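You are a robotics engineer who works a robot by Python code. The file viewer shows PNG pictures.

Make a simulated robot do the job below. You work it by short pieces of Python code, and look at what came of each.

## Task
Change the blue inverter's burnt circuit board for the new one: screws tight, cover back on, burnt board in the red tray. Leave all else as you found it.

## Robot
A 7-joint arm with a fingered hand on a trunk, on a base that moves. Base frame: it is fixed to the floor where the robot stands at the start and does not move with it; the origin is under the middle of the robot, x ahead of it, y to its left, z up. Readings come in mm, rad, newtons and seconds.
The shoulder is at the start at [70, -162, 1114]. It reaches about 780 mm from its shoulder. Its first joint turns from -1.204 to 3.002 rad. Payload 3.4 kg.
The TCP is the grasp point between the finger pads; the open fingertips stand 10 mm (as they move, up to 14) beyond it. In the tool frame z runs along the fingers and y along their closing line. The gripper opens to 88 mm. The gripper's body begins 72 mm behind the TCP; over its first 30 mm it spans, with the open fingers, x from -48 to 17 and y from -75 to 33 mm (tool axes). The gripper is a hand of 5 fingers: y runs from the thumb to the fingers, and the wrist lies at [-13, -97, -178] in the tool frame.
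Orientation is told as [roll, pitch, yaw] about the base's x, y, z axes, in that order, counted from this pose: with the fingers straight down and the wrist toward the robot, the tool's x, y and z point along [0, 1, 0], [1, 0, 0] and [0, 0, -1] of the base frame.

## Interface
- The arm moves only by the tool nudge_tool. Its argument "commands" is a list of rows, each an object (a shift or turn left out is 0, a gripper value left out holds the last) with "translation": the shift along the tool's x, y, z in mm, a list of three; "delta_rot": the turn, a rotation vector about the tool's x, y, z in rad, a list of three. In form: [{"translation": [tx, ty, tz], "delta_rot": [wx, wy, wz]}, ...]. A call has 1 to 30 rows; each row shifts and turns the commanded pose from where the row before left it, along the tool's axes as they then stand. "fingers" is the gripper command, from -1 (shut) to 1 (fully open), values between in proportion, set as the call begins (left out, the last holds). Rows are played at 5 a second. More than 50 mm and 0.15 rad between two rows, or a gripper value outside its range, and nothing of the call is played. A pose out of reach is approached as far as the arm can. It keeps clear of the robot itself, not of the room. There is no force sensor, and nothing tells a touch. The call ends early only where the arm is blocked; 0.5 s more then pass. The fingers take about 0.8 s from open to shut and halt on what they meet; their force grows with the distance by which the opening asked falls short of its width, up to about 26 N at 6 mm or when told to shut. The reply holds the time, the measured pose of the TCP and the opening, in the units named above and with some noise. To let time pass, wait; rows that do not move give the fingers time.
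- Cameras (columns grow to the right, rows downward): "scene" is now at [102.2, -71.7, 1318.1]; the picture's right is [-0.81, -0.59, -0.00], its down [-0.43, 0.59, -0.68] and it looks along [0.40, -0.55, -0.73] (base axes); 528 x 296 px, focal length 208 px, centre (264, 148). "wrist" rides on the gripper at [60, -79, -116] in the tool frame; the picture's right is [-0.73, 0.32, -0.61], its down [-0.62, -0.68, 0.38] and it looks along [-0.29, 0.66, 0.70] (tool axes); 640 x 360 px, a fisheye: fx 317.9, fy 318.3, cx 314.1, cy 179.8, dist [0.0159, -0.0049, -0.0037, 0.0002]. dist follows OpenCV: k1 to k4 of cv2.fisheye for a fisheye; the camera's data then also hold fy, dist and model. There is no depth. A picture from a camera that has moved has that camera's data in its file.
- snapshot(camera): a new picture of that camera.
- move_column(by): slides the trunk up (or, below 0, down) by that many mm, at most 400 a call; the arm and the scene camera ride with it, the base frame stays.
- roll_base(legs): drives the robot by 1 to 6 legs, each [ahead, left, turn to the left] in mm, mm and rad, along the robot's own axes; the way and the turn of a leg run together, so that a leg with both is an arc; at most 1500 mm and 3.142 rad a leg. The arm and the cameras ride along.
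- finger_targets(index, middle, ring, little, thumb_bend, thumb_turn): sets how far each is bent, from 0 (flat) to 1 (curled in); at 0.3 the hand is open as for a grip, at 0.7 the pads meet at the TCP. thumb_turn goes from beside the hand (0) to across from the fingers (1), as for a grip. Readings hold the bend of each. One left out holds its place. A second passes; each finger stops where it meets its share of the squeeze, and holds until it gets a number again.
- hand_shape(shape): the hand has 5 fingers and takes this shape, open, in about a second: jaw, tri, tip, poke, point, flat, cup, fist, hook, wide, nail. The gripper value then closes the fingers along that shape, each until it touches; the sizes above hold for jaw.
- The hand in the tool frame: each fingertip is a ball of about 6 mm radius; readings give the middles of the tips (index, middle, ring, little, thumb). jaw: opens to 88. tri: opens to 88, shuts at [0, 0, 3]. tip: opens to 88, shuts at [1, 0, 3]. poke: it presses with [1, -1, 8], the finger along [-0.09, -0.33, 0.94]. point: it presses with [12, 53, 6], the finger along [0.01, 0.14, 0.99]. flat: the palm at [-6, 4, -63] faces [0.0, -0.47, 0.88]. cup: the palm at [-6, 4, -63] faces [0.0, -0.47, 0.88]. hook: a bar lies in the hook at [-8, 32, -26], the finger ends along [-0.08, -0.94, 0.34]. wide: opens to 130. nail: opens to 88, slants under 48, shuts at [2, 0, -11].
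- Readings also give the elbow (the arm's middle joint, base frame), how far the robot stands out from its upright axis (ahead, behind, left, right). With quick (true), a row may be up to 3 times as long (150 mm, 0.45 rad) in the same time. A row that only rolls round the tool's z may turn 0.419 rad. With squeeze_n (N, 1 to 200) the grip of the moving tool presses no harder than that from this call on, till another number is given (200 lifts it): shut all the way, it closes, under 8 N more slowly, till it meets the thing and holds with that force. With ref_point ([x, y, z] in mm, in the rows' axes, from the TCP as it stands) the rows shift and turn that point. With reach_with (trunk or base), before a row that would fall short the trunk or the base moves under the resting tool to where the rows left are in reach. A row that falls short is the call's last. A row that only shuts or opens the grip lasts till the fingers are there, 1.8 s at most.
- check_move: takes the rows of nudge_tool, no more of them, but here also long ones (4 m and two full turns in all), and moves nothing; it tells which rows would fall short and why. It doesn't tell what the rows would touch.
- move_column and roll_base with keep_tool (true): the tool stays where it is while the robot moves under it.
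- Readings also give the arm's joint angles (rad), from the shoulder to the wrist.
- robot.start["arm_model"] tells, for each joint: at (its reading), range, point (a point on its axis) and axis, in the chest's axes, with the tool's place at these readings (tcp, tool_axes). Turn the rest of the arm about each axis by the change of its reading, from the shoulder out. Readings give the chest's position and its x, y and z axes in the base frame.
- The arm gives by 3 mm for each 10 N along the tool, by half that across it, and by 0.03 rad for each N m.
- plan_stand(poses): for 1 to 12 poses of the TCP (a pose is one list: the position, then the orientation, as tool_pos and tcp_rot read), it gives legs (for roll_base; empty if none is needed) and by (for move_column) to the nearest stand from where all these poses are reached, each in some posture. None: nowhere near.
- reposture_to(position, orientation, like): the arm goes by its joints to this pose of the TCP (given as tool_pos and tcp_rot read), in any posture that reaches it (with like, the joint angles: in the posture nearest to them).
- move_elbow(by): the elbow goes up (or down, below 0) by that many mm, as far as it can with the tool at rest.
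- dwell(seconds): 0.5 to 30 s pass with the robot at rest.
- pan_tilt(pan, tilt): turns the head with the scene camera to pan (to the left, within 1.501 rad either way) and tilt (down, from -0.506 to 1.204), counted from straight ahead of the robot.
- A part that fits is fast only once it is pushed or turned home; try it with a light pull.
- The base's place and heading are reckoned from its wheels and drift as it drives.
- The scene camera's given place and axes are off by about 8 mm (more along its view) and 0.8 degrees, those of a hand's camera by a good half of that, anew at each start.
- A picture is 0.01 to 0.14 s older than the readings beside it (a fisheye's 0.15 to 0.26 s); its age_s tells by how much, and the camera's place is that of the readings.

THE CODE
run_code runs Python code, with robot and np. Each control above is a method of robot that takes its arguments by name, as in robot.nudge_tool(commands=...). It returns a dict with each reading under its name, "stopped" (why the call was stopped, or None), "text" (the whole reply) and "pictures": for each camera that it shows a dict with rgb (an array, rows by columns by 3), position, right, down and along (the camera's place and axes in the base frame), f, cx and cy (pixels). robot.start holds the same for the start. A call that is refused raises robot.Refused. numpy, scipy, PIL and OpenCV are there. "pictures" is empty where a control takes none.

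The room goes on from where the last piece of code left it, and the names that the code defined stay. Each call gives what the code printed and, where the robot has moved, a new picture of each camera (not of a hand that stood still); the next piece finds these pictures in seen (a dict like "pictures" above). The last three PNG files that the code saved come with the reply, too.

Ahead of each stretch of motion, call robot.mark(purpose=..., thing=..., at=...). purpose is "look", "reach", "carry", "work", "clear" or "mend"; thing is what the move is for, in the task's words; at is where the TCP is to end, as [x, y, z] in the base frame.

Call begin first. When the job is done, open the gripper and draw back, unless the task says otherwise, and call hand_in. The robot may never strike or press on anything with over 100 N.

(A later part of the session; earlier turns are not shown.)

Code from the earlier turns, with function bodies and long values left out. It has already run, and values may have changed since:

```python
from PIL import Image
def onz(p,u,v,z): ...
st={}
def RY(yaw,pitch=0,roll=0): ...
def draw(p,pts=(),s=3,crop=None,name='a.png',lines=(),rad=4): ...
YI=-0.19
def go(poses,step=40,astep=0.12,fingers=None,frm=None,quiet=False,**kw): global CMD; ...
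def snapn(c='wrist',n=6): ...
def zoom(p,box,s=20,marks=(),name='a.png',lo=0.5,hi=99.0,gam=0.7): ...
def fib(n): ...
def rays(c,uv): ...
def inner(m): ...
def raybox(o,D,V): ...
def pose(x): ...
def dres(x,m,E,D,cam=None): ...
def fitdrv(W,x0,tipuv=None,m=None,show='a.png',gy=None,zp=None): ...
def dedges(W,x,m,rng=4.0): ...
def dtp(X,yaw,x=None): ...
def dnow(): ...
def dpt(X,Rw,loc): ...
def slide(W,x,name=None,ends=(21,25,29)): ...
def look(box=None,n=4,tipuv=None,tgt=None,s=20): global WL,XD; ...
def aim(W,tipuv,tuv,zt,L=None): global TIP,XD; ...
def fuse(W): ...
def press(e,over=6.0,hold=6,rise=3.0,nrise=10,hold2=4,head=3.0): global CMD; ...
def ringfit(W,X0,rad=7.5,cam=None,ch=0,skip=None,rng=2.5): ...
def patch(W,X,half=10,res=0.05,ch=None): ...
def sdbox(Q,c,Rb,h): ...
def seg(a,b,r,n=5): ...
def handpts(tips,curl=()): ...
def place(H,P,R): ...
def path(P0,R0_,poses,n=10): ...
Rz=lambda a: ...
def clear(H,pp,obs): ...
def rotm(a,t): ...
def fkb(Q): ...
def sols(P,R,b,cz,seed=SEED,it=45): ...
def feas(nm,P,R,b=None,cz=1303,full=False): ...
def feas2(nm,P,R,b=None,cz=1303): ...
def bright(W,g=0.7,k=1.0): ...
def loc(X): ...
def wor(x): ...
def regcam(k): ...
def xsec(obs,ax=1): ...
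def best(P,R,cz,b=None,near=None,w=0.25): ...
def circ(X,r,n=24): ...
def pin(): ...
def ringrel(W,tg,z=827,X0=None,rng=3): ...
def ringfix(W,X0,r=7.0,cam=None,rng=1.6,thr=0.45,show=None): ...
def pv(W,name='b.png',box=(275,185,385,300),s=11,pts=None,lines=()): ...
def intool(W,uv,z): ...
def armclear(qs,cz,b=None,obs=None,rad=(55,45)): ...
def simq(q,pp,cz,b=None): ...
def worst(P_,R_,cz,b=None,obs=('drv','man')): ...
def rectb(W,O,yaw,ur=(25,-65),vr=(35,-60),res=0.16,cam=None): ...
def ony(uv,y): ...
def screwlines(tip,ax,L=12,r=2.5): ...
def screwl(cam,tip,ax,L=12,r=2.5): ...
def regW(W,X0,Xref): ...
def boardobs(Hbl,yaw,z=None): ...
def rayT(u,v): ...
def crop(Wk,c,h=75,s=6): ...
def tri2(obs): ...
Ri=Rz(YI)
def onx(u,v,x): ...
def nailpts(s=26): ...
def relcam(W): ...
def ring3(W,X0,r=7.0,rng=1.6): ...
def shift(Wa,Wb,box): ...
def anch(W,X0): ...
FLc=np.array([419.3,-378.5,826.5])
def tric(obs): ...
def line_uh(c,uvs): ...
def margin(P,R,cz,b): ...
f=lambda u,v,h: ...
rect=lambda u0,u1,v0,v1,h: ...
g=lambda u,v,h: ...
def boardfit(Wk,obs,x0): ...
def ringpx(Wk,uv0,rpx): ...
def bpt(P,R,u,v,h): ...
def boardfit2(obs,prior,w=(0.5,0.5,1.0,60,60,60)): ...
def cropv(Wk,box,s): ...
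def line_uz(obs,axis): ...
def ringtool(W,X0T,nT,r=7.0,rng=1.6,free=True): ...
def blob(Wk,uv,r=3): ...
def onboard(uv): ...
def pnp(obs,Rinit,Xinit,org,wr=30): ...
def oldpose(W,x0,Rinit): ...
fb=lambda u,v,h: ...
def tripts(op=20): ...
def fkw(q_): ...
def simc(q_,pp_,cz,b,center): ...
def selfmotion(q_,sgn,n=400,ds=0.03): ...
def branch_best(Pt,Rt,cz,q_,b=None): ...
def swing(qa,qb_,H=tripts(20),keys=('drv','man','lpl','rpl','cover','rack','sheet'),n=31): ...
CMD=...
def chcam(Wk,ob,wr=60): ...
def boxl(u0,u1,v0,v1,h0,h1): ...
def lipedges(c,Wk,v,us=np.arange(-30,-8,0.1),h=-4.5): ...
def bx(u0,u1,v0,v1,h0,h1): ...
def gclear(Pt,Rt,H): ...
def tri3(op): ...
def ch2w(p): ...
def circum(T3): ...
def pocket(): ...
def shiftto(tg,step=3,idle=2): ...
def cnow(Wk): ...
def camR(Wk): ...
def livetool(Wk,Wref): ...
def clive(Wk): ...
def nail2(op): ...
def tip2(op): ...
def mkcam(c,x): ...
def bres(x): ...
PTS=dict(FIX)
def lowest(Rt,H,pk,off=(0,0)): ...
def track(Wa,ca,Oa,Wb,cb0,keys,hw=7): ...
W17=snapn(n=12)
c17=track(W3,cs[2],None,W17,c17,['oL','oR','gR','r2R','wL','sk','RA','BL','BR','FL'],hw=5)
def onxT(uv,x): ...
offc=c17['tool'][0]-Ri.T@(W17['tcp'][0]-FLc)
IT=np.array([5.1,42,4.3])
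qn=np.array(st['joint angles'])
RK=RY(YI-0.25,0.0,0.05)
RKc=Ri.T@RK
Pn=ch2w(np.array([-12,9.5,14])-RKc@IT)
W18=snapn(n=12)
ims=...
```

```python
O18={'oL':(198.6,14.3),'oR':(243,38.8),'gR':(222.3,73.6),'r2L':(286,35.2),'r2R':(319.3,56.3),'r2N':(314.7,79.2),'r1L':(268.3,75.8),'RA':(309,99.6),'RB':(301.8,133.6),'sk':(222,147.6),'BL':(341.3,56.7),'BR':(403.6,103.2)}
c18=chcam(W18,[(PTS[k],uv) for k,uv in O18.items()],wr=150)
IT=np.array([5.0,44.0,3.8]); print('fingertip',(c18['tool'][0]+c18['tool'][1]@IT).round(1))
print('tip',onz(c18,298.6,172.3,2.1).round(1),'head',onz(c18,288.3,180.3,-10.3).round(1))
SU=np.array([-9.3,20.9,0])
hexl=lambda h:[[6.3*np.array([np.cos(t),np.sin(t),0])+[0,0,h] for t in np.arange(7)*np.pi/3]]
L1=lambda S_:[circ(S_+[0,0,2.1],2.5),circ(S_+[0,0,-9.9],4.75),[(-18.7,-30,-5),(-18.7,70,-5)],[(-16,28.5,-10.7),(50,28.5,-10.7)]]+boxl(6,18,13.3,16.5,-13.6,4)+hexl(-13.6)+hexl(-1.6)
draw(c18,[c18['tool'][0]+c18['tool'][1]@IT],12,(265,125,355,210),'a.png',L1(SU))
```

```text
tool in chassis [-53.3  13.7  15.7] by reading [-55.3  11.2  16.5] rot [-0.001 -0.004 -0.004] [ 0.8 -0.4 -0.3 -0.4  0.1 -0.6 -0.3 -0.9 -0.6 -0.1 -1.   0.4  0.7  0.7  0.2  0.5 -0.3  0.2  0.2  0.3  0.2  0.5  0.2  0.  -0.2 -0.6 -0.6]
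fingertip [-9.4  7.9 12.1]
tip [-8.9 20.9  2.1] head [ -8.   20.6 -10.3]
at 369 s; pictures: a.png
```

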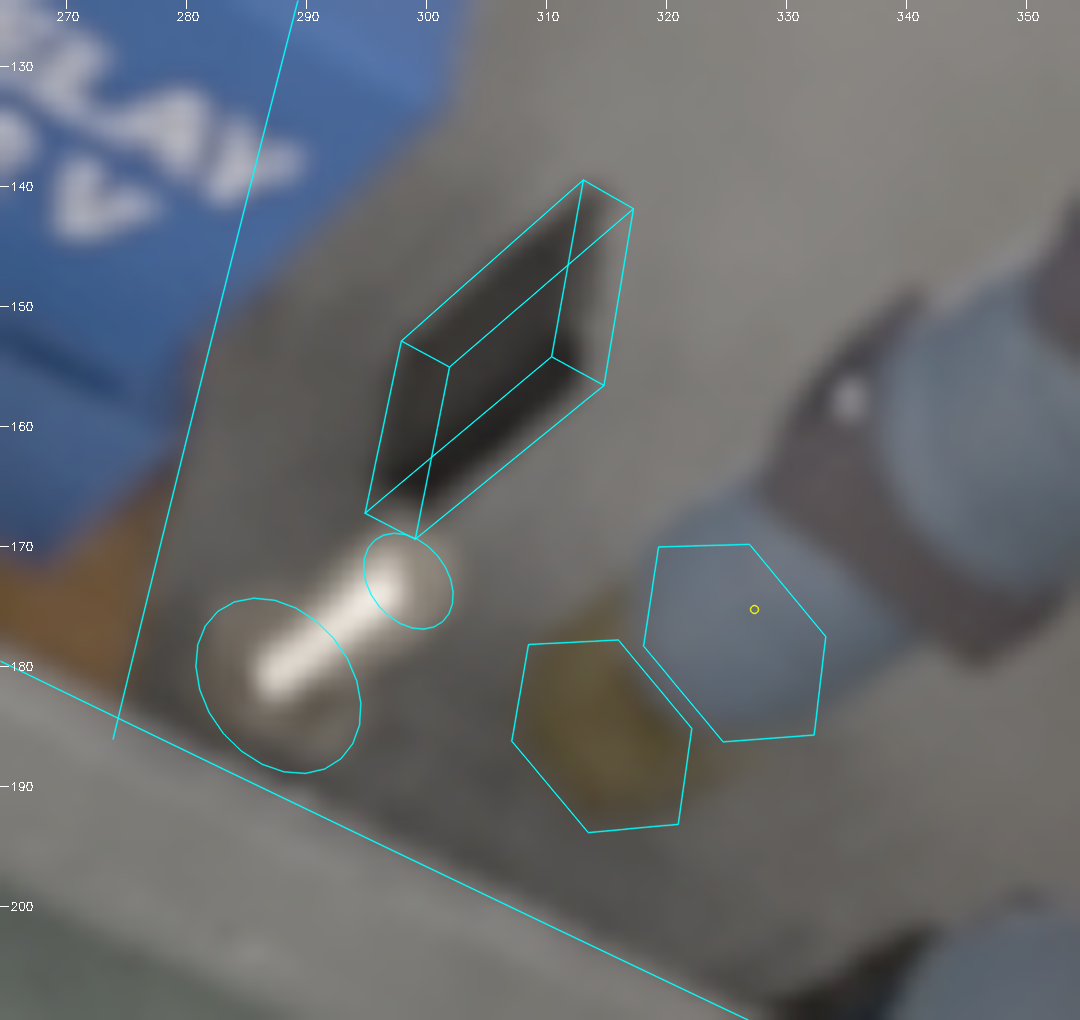

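```python
tipc=c18['tool'][0]+c18['tool'][1]@IT; CM0=CMD[0].copy()
def tipgo(pts,step=1.2,idle=3,R_=None):
    R_=CMD[1] if R_ is None else R_
    ps=[(CM0+Ri@(np.array(p[:3],float)-tipc),R_,p[3] if len(p)>3 else step) for p in pts]
    return go(ps+[ps[-1]]*idle,quiet=True)
robot.mark(purpose='mend',thing='fallen screw',at=(CM0+Ri@(np.array([-12.2,20.2,-5.3])-tipc)).round().tolist())
tipgo([(-17.6,19.6,9,6),(-17.6,19.6,3.5,3)])
W19=snapn(n=10)
KEY2=list(O18)
cg=mkcam(c18,np.r_[np.array([-17.6,19.6,3.5])-tipc,0,0,0]); c19=track(W18,c18,None,W19,cg,KEY2,hw=6); print((c19['tool'][0]+c19['tool'][1]@IT).round(1))
draw(c19,[c19['tool'][0]+c19['tool'][1]@IT],12,(285,125,375,210),'a.png',L1(SU))
```

```text
7 points, residual 0.18 [-1.262  0.574  0.715  0.001 -0.002  0.001]
[-18.9  20.2   4.3]
at 371 s; pictures: scene, wrist, a.png
```

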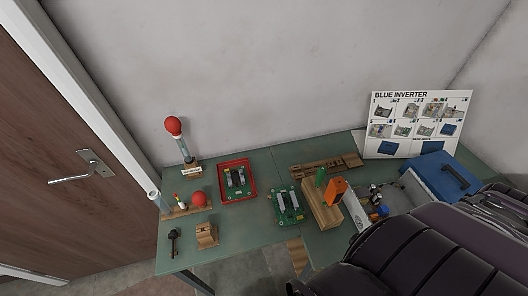

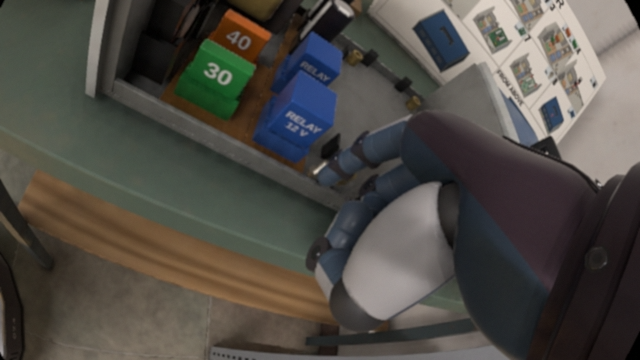

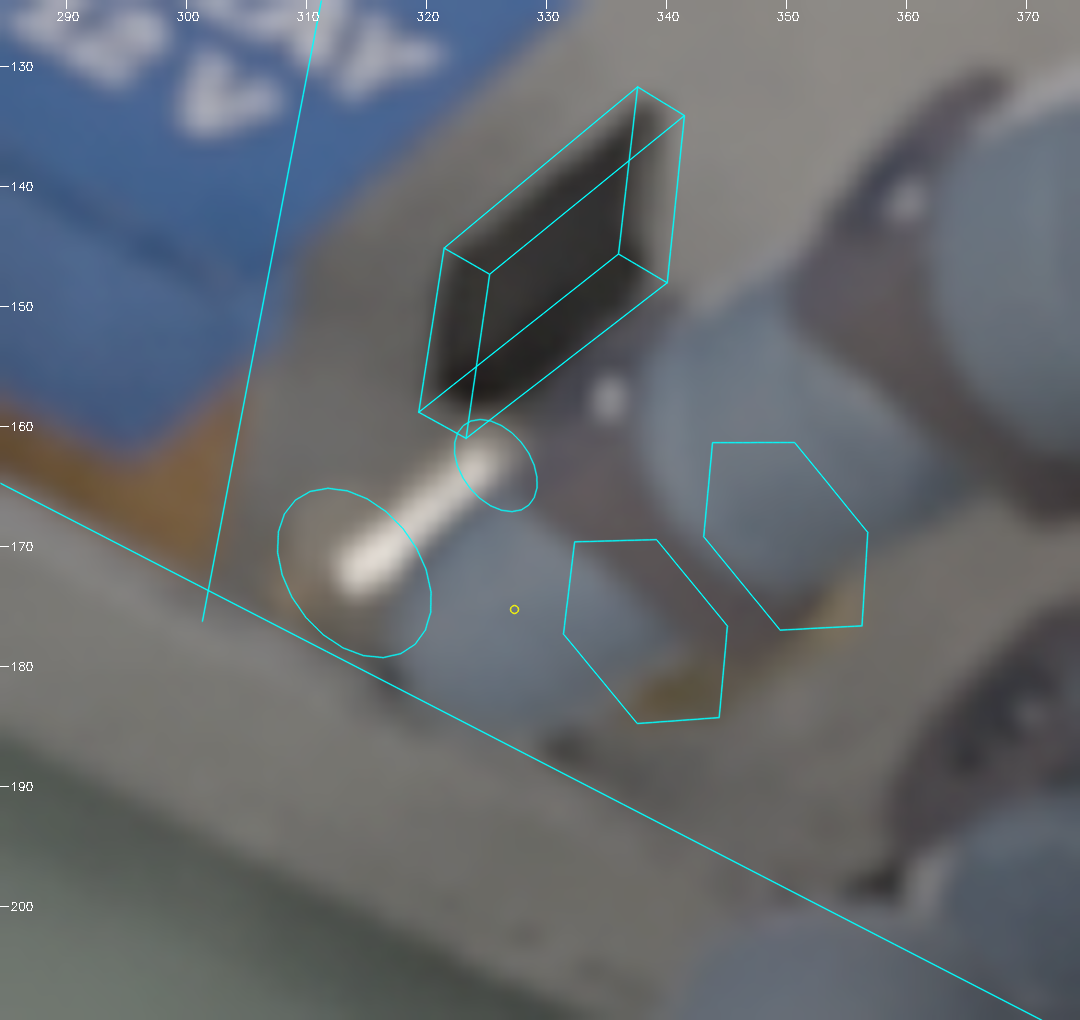

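```python
CM0=CMD[0].copy(); tipc=np.array([-18.6,20.1,4.1])
tipgo([(-17.3,19.8,1.7),(-15.6,19.8,0.7),(-14.0,19.9,-0.5),(-12.6,20.1,-2.8),(-11.8,20.4,-5.3)],step=1.0)
W20=snapn(n=10)
cg=mkcam(c19,np.r_[np.array([-11.8,20.4,-5.3])-tipc,0,0,0]); c20=track(W19,c19,None,W20,cg,KEY2,hw=6); print((c20['tool'][0]+c20['tool'][1]@IT).round(1),st['fingertips'][0])
Image.fromarray(np.hstack([draw(c20,[c20['tool'][0]+c20['tool'][1]@IT],11,(285,125,375,210),None,L1(np.array([-3.7,21.8,0]))),draw(c20,[],11,(285,125,375,210),None)])).save('a.png')
```

```text
11 points, residual 0.14 [ 0.177 -0.521 -0.204  0.002 -0.002  0.   ]
[-11.9  20.   -5.2] [5.0, 43.4, 2.7]
at 375 s; pictures: scene, wrist, a.png
```

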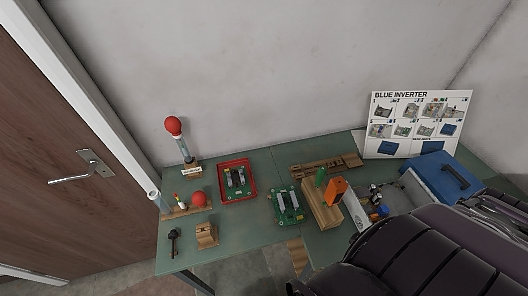

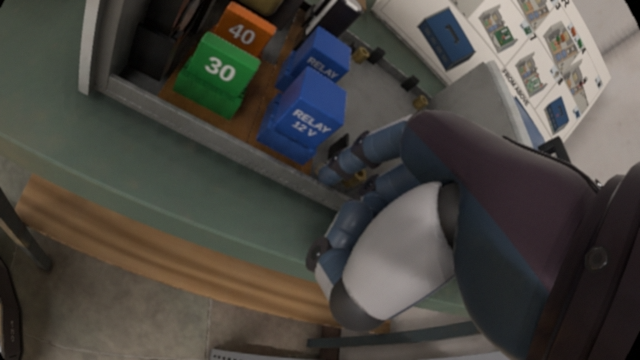

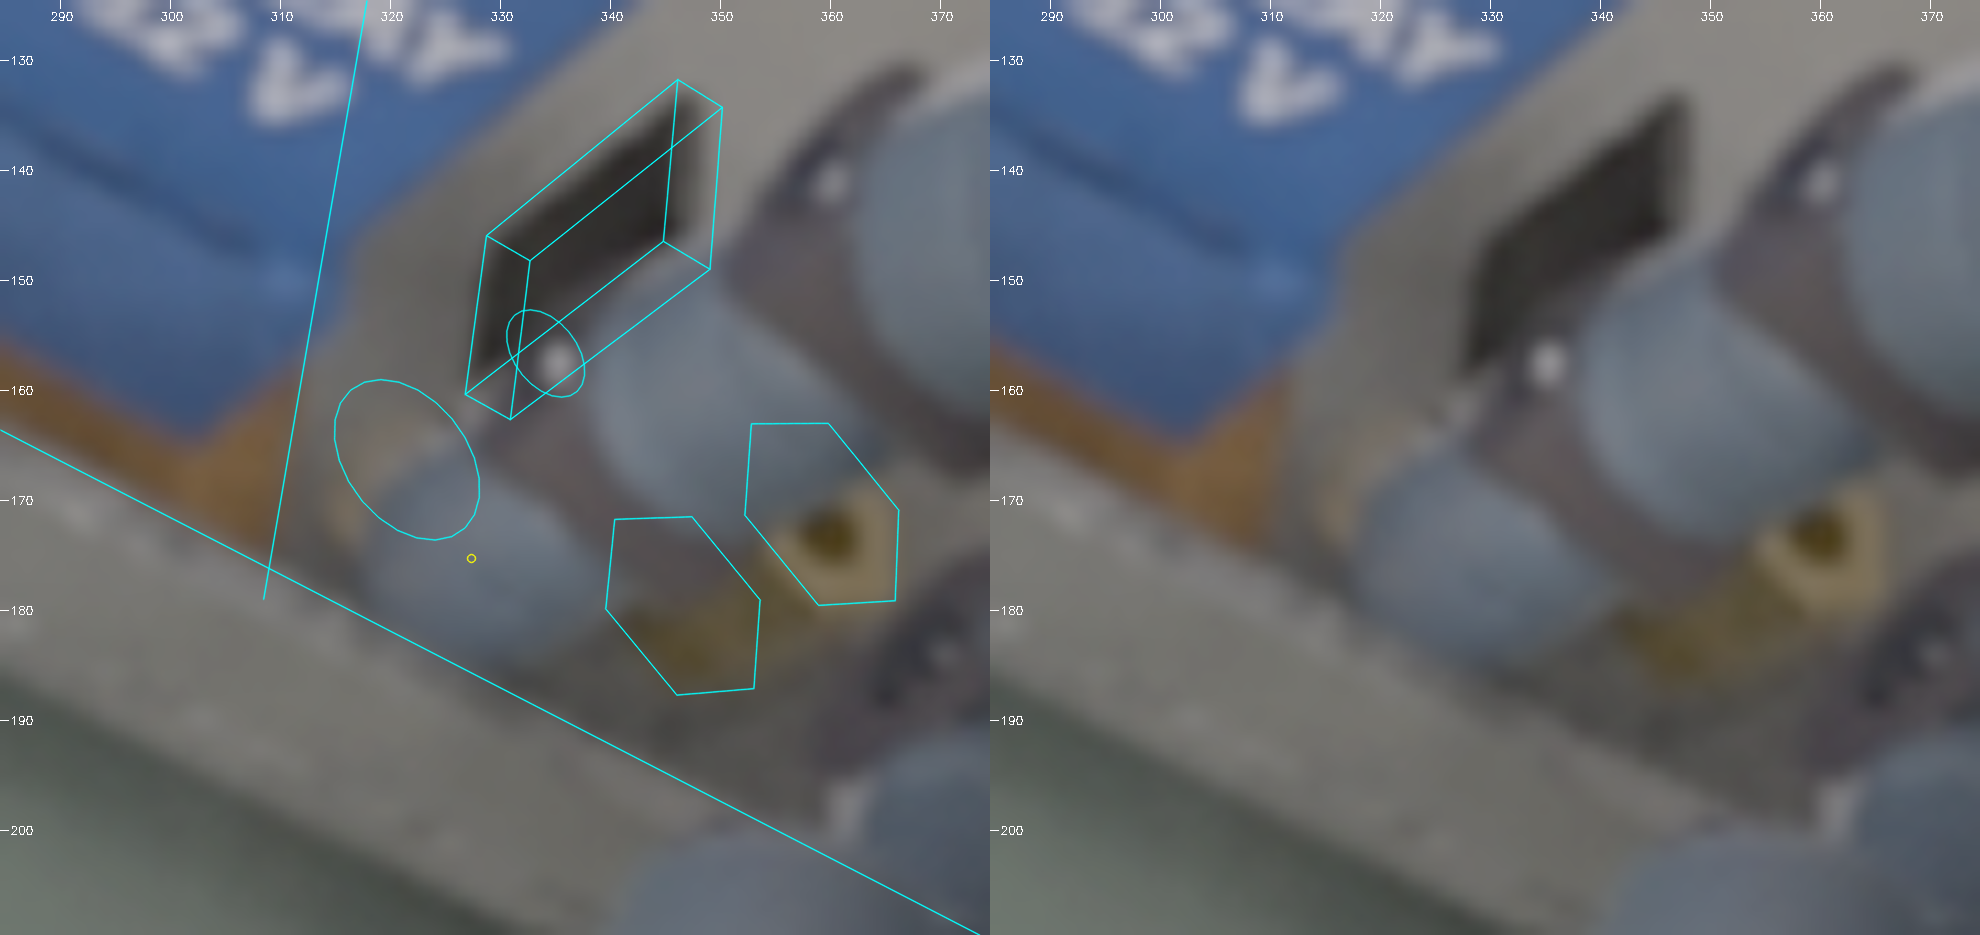

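```python
CM0=CMD[0].copy(); tipc=np.array([-11.9,20.0,-5.2])
tipgo([(-9,20.1,-6.0),(-3,21.2,-6.1)],step=1.3)
W21=snapn(n=10)
cg=mkcam(c20,np.r_[np.array([-3,21.2,-6.1])-tipc,0,0,0]); c21=track(W20,c20,None,W21,cg,KEY2,hw=6); print((c21['tool'][0]+c21['tool'][1]@IT).round(1),st['fingertips'][0])
Image.fromarray(np.hstack([draw(c21,[c21['tool'][0]+c21['tool'][1]@IT],11,(285,125,375,210),None,L1(np.array([4,23,0]))),zoom(W21,(285,125,375,210),11,name=None)])).save('a.png')
```

```text
10 points, residual 0.16 [-0.103 -0.814 -0.353  0.    -0.001 -0.002]
[-3.1 20.3 -6.4] [5.0, 43.4, 2.7]
at 377 s; pictures: scene, wrist, a.png
```

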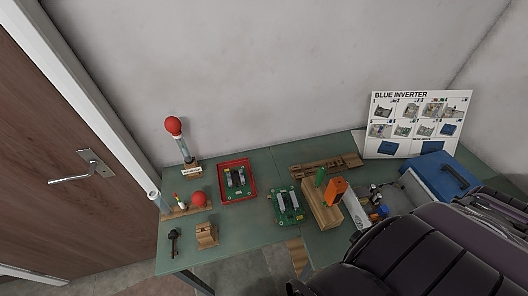

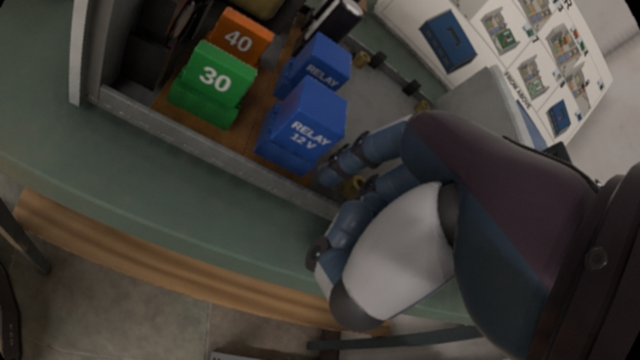

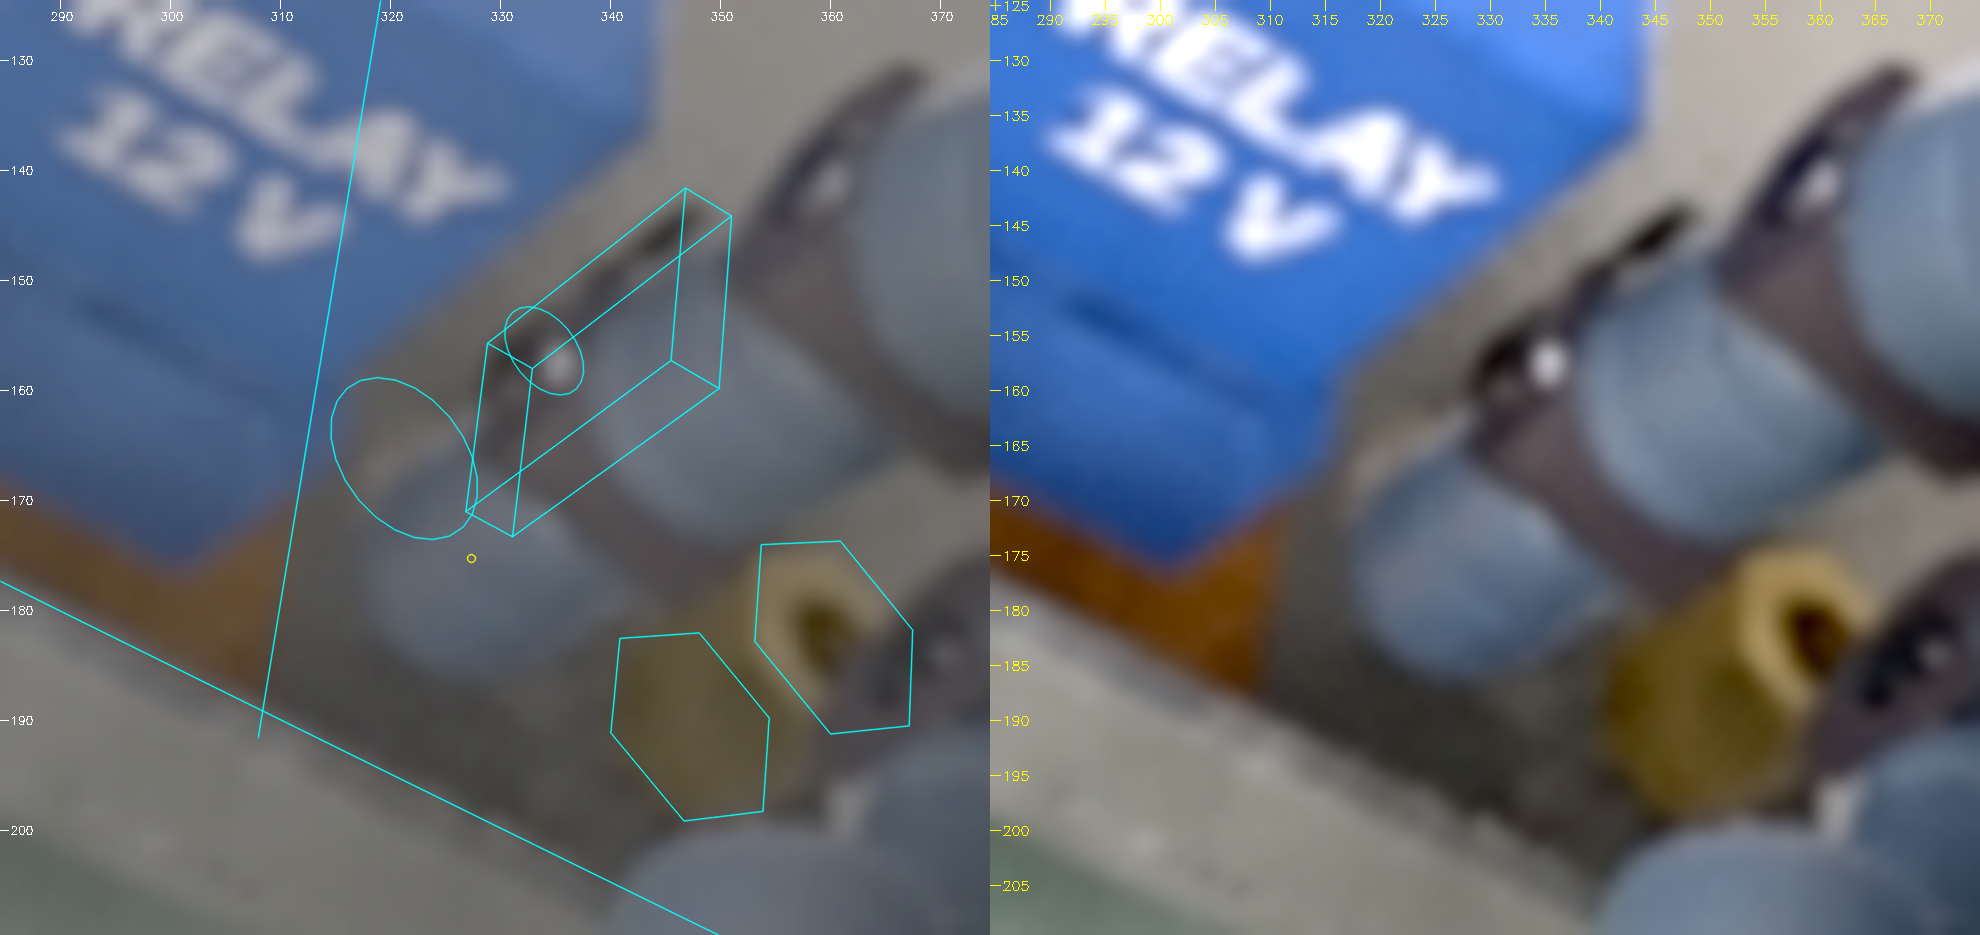

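```python
CM0=CMD[0].copy(); tipc=np.array([-3.1,20.4,-6.3])
tipgo([(-2,22.4,-6.1),(0.8,23.6,-6.0),(15,23.8,-6.0,1.5)],step=1.2)
W22=snapn(n=10)
cg=mkcam(c21,np.r_[np.array([15,23.8,-6.0])-tipc,0,0,0]); c22=track(W21,c21,None,W22,cg,KEY2,hw=6); print((c22['tool'][0]+c22['tool'][1]@IT).round(1),st['fingertips'][0])
Image.fromarray(np.hstack([draw(c22,[c22['tool'][0]+c22['tool'][1]@IT],11,(285,125,375,210),None,L1(np.array([22.5,21,0]))),zoom(W22,(285,125,375,210),11,name=None)])).save('a.png')
```

```text
7 points, residual 0.25 [ 0.742  1.47   0.301  0.003  0.001 -0.001]
[15.8 25.2 -5.9] [5.0, 44.0, 3.8]
at 381 s; pictures: scene, wrist, a.png
```

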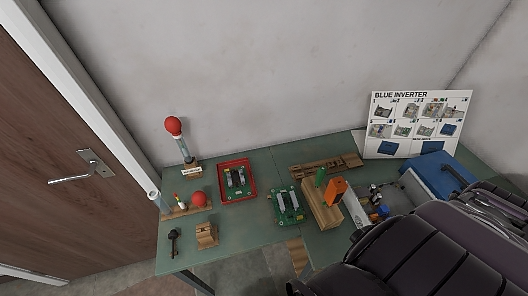

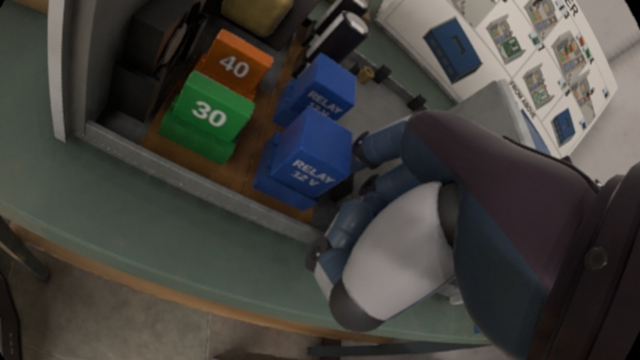

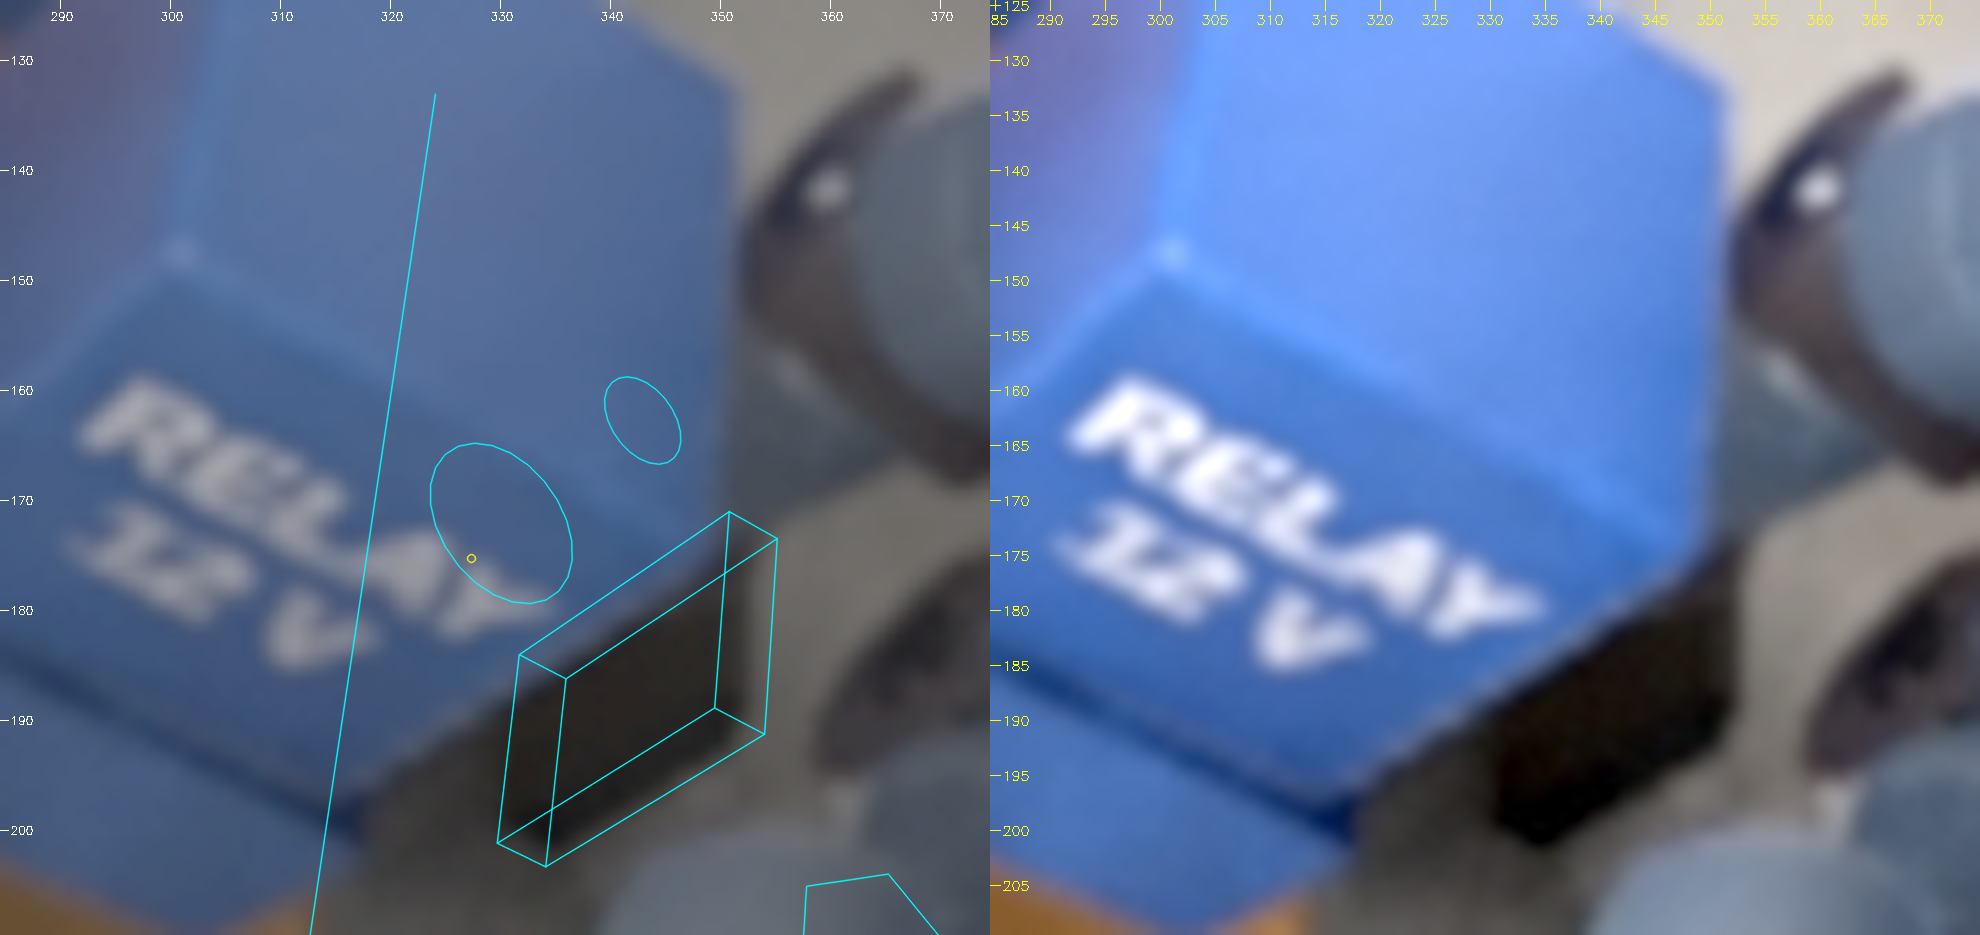

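```python
CM0=CMD[0].copy(); tipc=np.array([15.8,25.0,-5.9])
tipgo([(20.3,24.2,-6.1),(32,10.5,-6.1)],step=1.5)
W23=snapn(n=10)
cg=mkcam(c22,np.r_[np.array([32,10.5,-6.1])-tipc,0,0,0]); c23=track(W22,c22,None,W23,cg,KEY2,hw=6); print((c23['tool'][0]+c23['tool'][1]@IT).round(1),st['fingertips'][0])
Image.fromarray(np.hstack([draw(c23,[c23['tool'][0]+c23['tool'][1]@IT],10,(275,130,375,220),None,L1(np.array([37,4,0]))),zoom(W23,(275,130,375,220),10,name=None)])).save('a.png')
```

```text
7 points, residual 0.74 [-0.787 -0.232 -1.682  0.003  0.004  0.001]
[31.2 10.5 -8. ] [5.2, 42.7, 4.5]
at 386 s; pictures: scene, wrist, a.png
```

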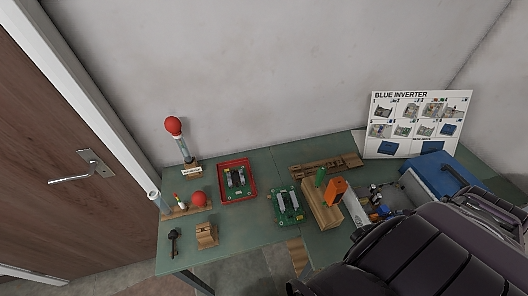

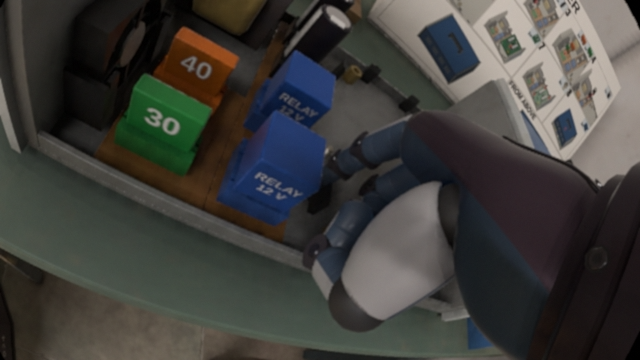

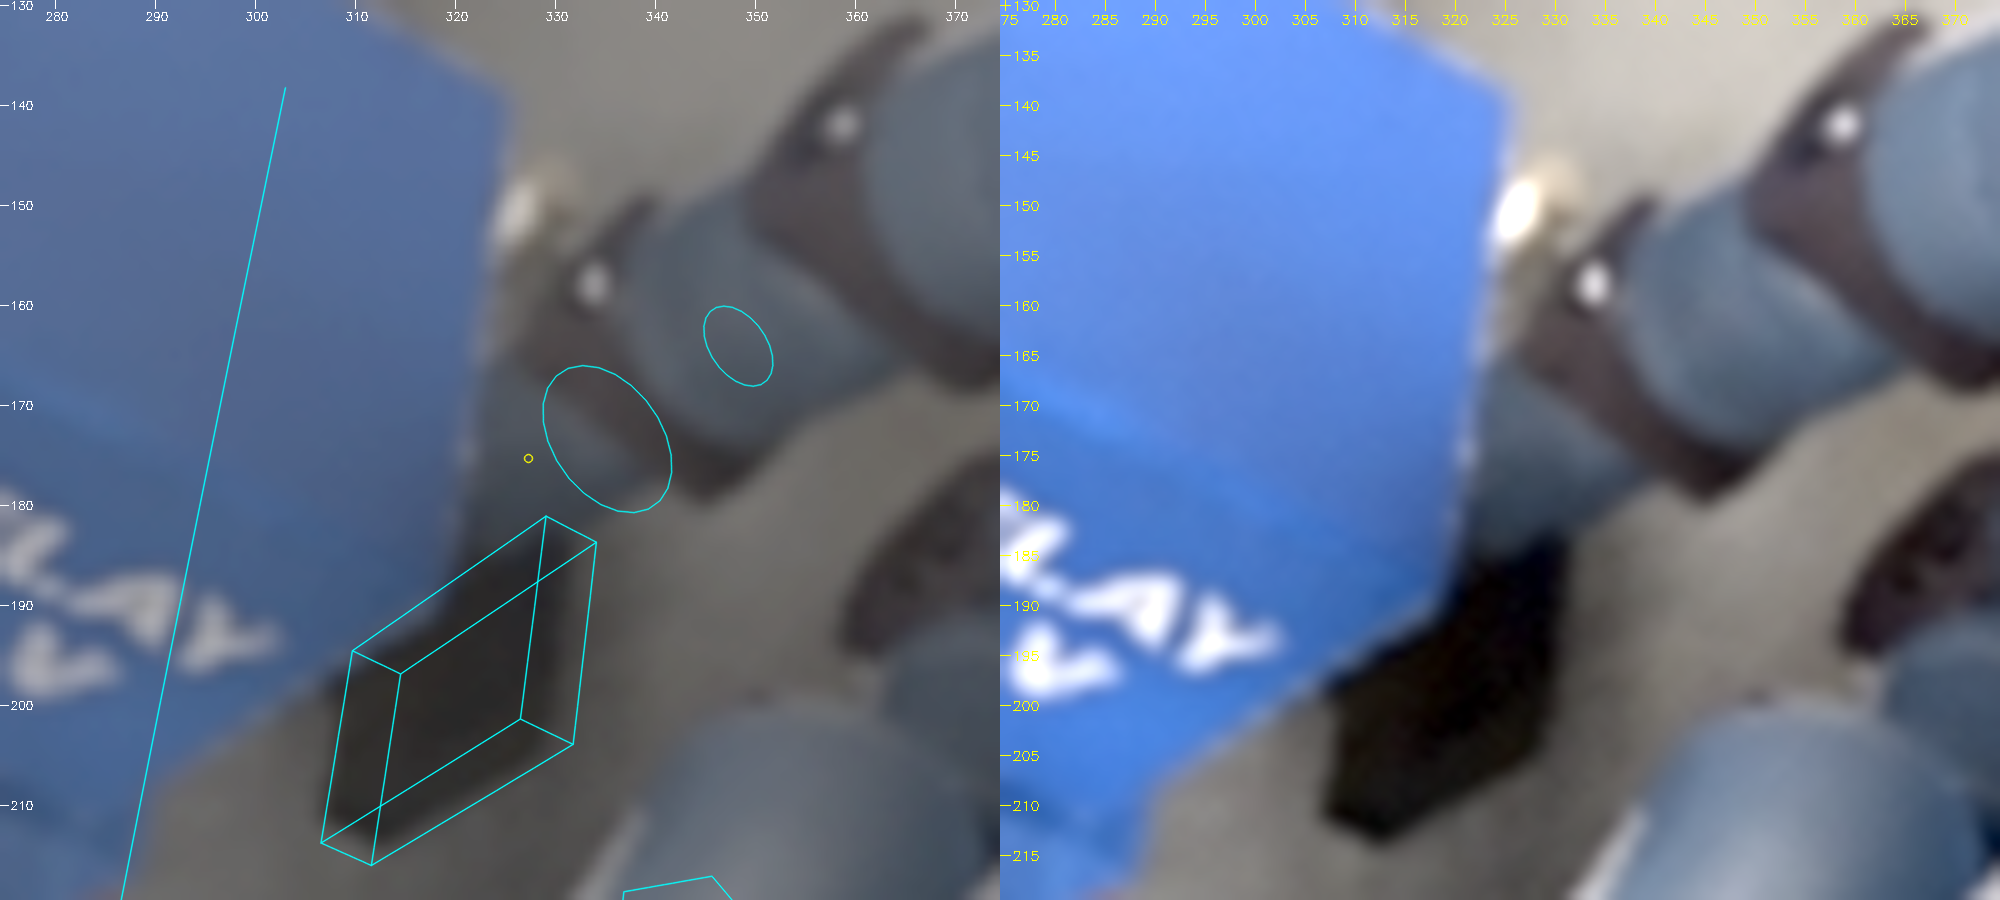

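```python
print(onz(c23,329.5,148,2.1).round(1),onz(c23,328,151,-9).round(1))
CM0=CMD[0].copy(); tipc=np.array([31.6,10.5,-7.0])
tipgo([(30.5,9,-2,3),(32,2,8,6),(48,-14,16,10)],step=4)
W24=snapn(n=10)
cg=mkcam(c23,np.r_[np.array([48,-14,16])-tipc,0,0,0]); c24=track(W23,c23,None,W24,cg,KEY2,hw=6); c24=track(W17,c17,None,W24,c24,KEY2+['FL'],hw=6); print((c24['tool'][0]+c24['tool'][1]@IT).round(1),st['fingertips'][0])
Image.fromarray(np.hstack([draw(c24,[c24['tool'][0]+c24['tool'][1]@IT],8,(215,110,340,260),None,L1(np.array([37,14,0]))),zoom(W24,(215,110,340,260),8,name=None)])).save('a.png')
```

```text
[40.7 17.7  2.1] [49.2 11.6 -9. ]
3 points, residual 0.13 [ 0.576 -0.578  1.262  0.    -0.     0.   ]
3 points, residual 0.18 [-0.12   0.218 -0.101  0.002 -0.    -0.002]
[ 48.  -14.5  16.2] [5.2, 42.7, 4.5]
at 388 s; pictures: scene, wrist, a.png
```

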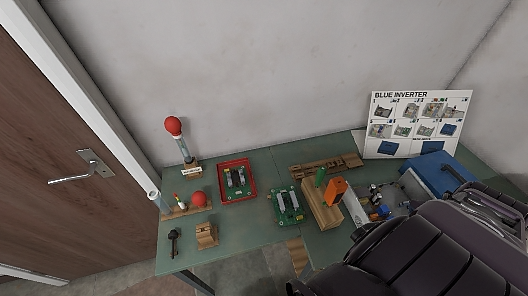

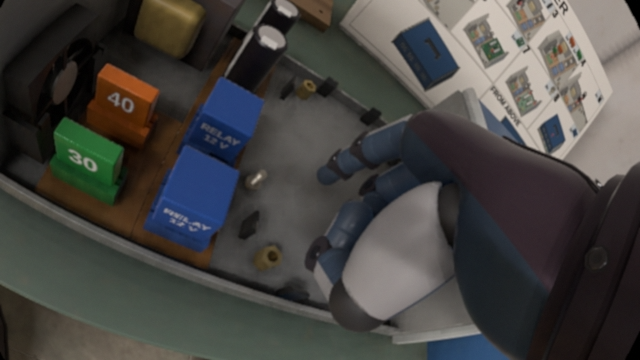

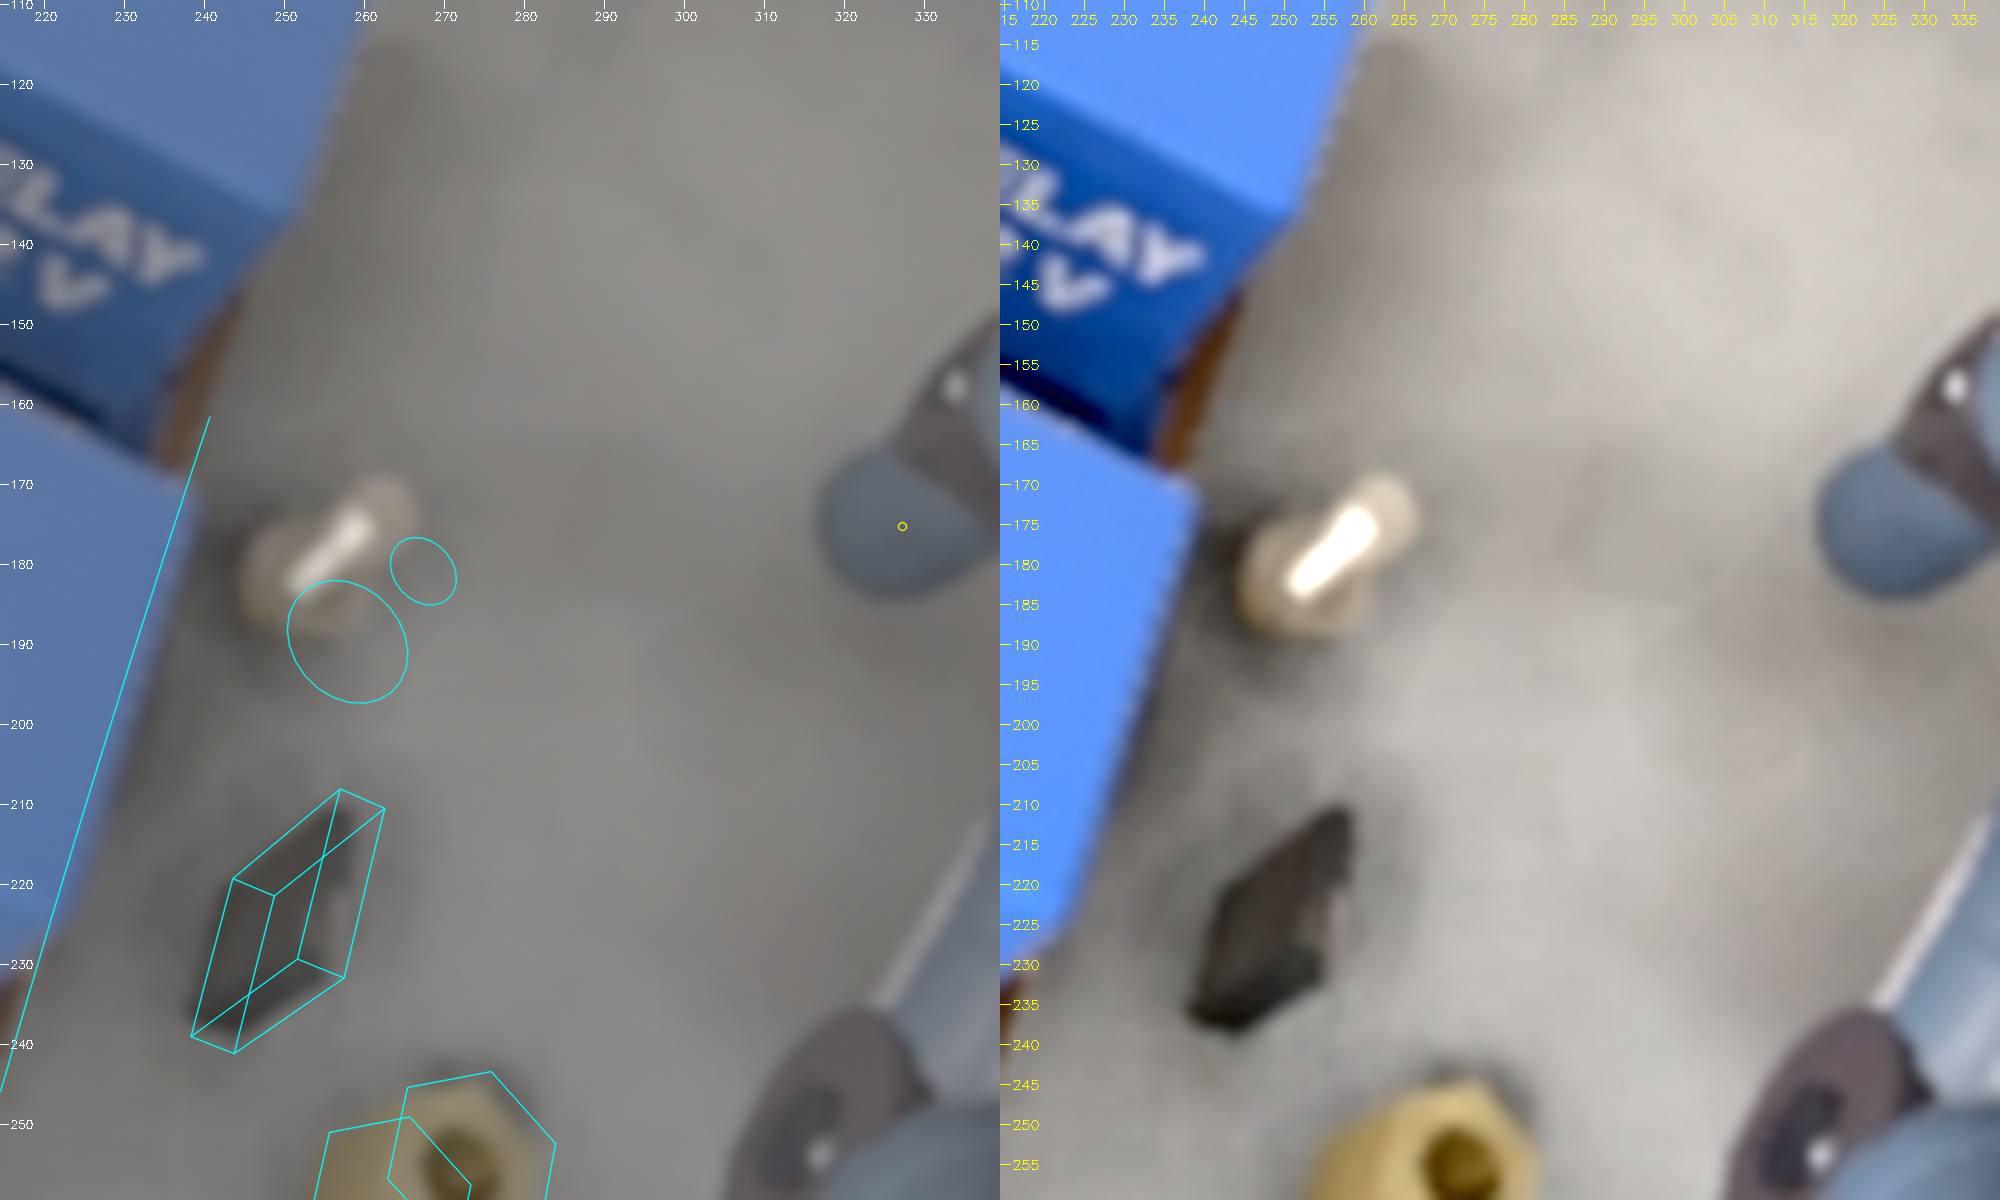

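```python
Image.fromarray(np.hstack([zoom(W24,(290,68,330,108),12,name=None),zoom(W24,(235,160,275,200),12,name=None),zoom(W24,(250,238,290,278),12,name=None)])).save('a.png')
Image.fromarray(draw(dict(W24,rgb=bright(W24,0.7)['rgb']),[],5,(30,50,290,290),None)).save('b.png')
print('thumb IP cap',onxT((301.5,287),9).round(1),'IP',onxT((308,285),2).round(1),'MP',onxT((362,312),1).round(1),'index DIP',onxT((341,192),3.5).round(1),'PIP',onxT((366,166),5).round(1))
```

```text
thumb IP cap [  9.  -33.4 -22.8] IP [  2.  -27.2 -14.5] MP [  1.  -41.6 -47.8] index DIP [  3.5  22.8 -14.7] PIP [  5.   30.4 -30.5]
at 388 s; pictures: a.png, b.png
```

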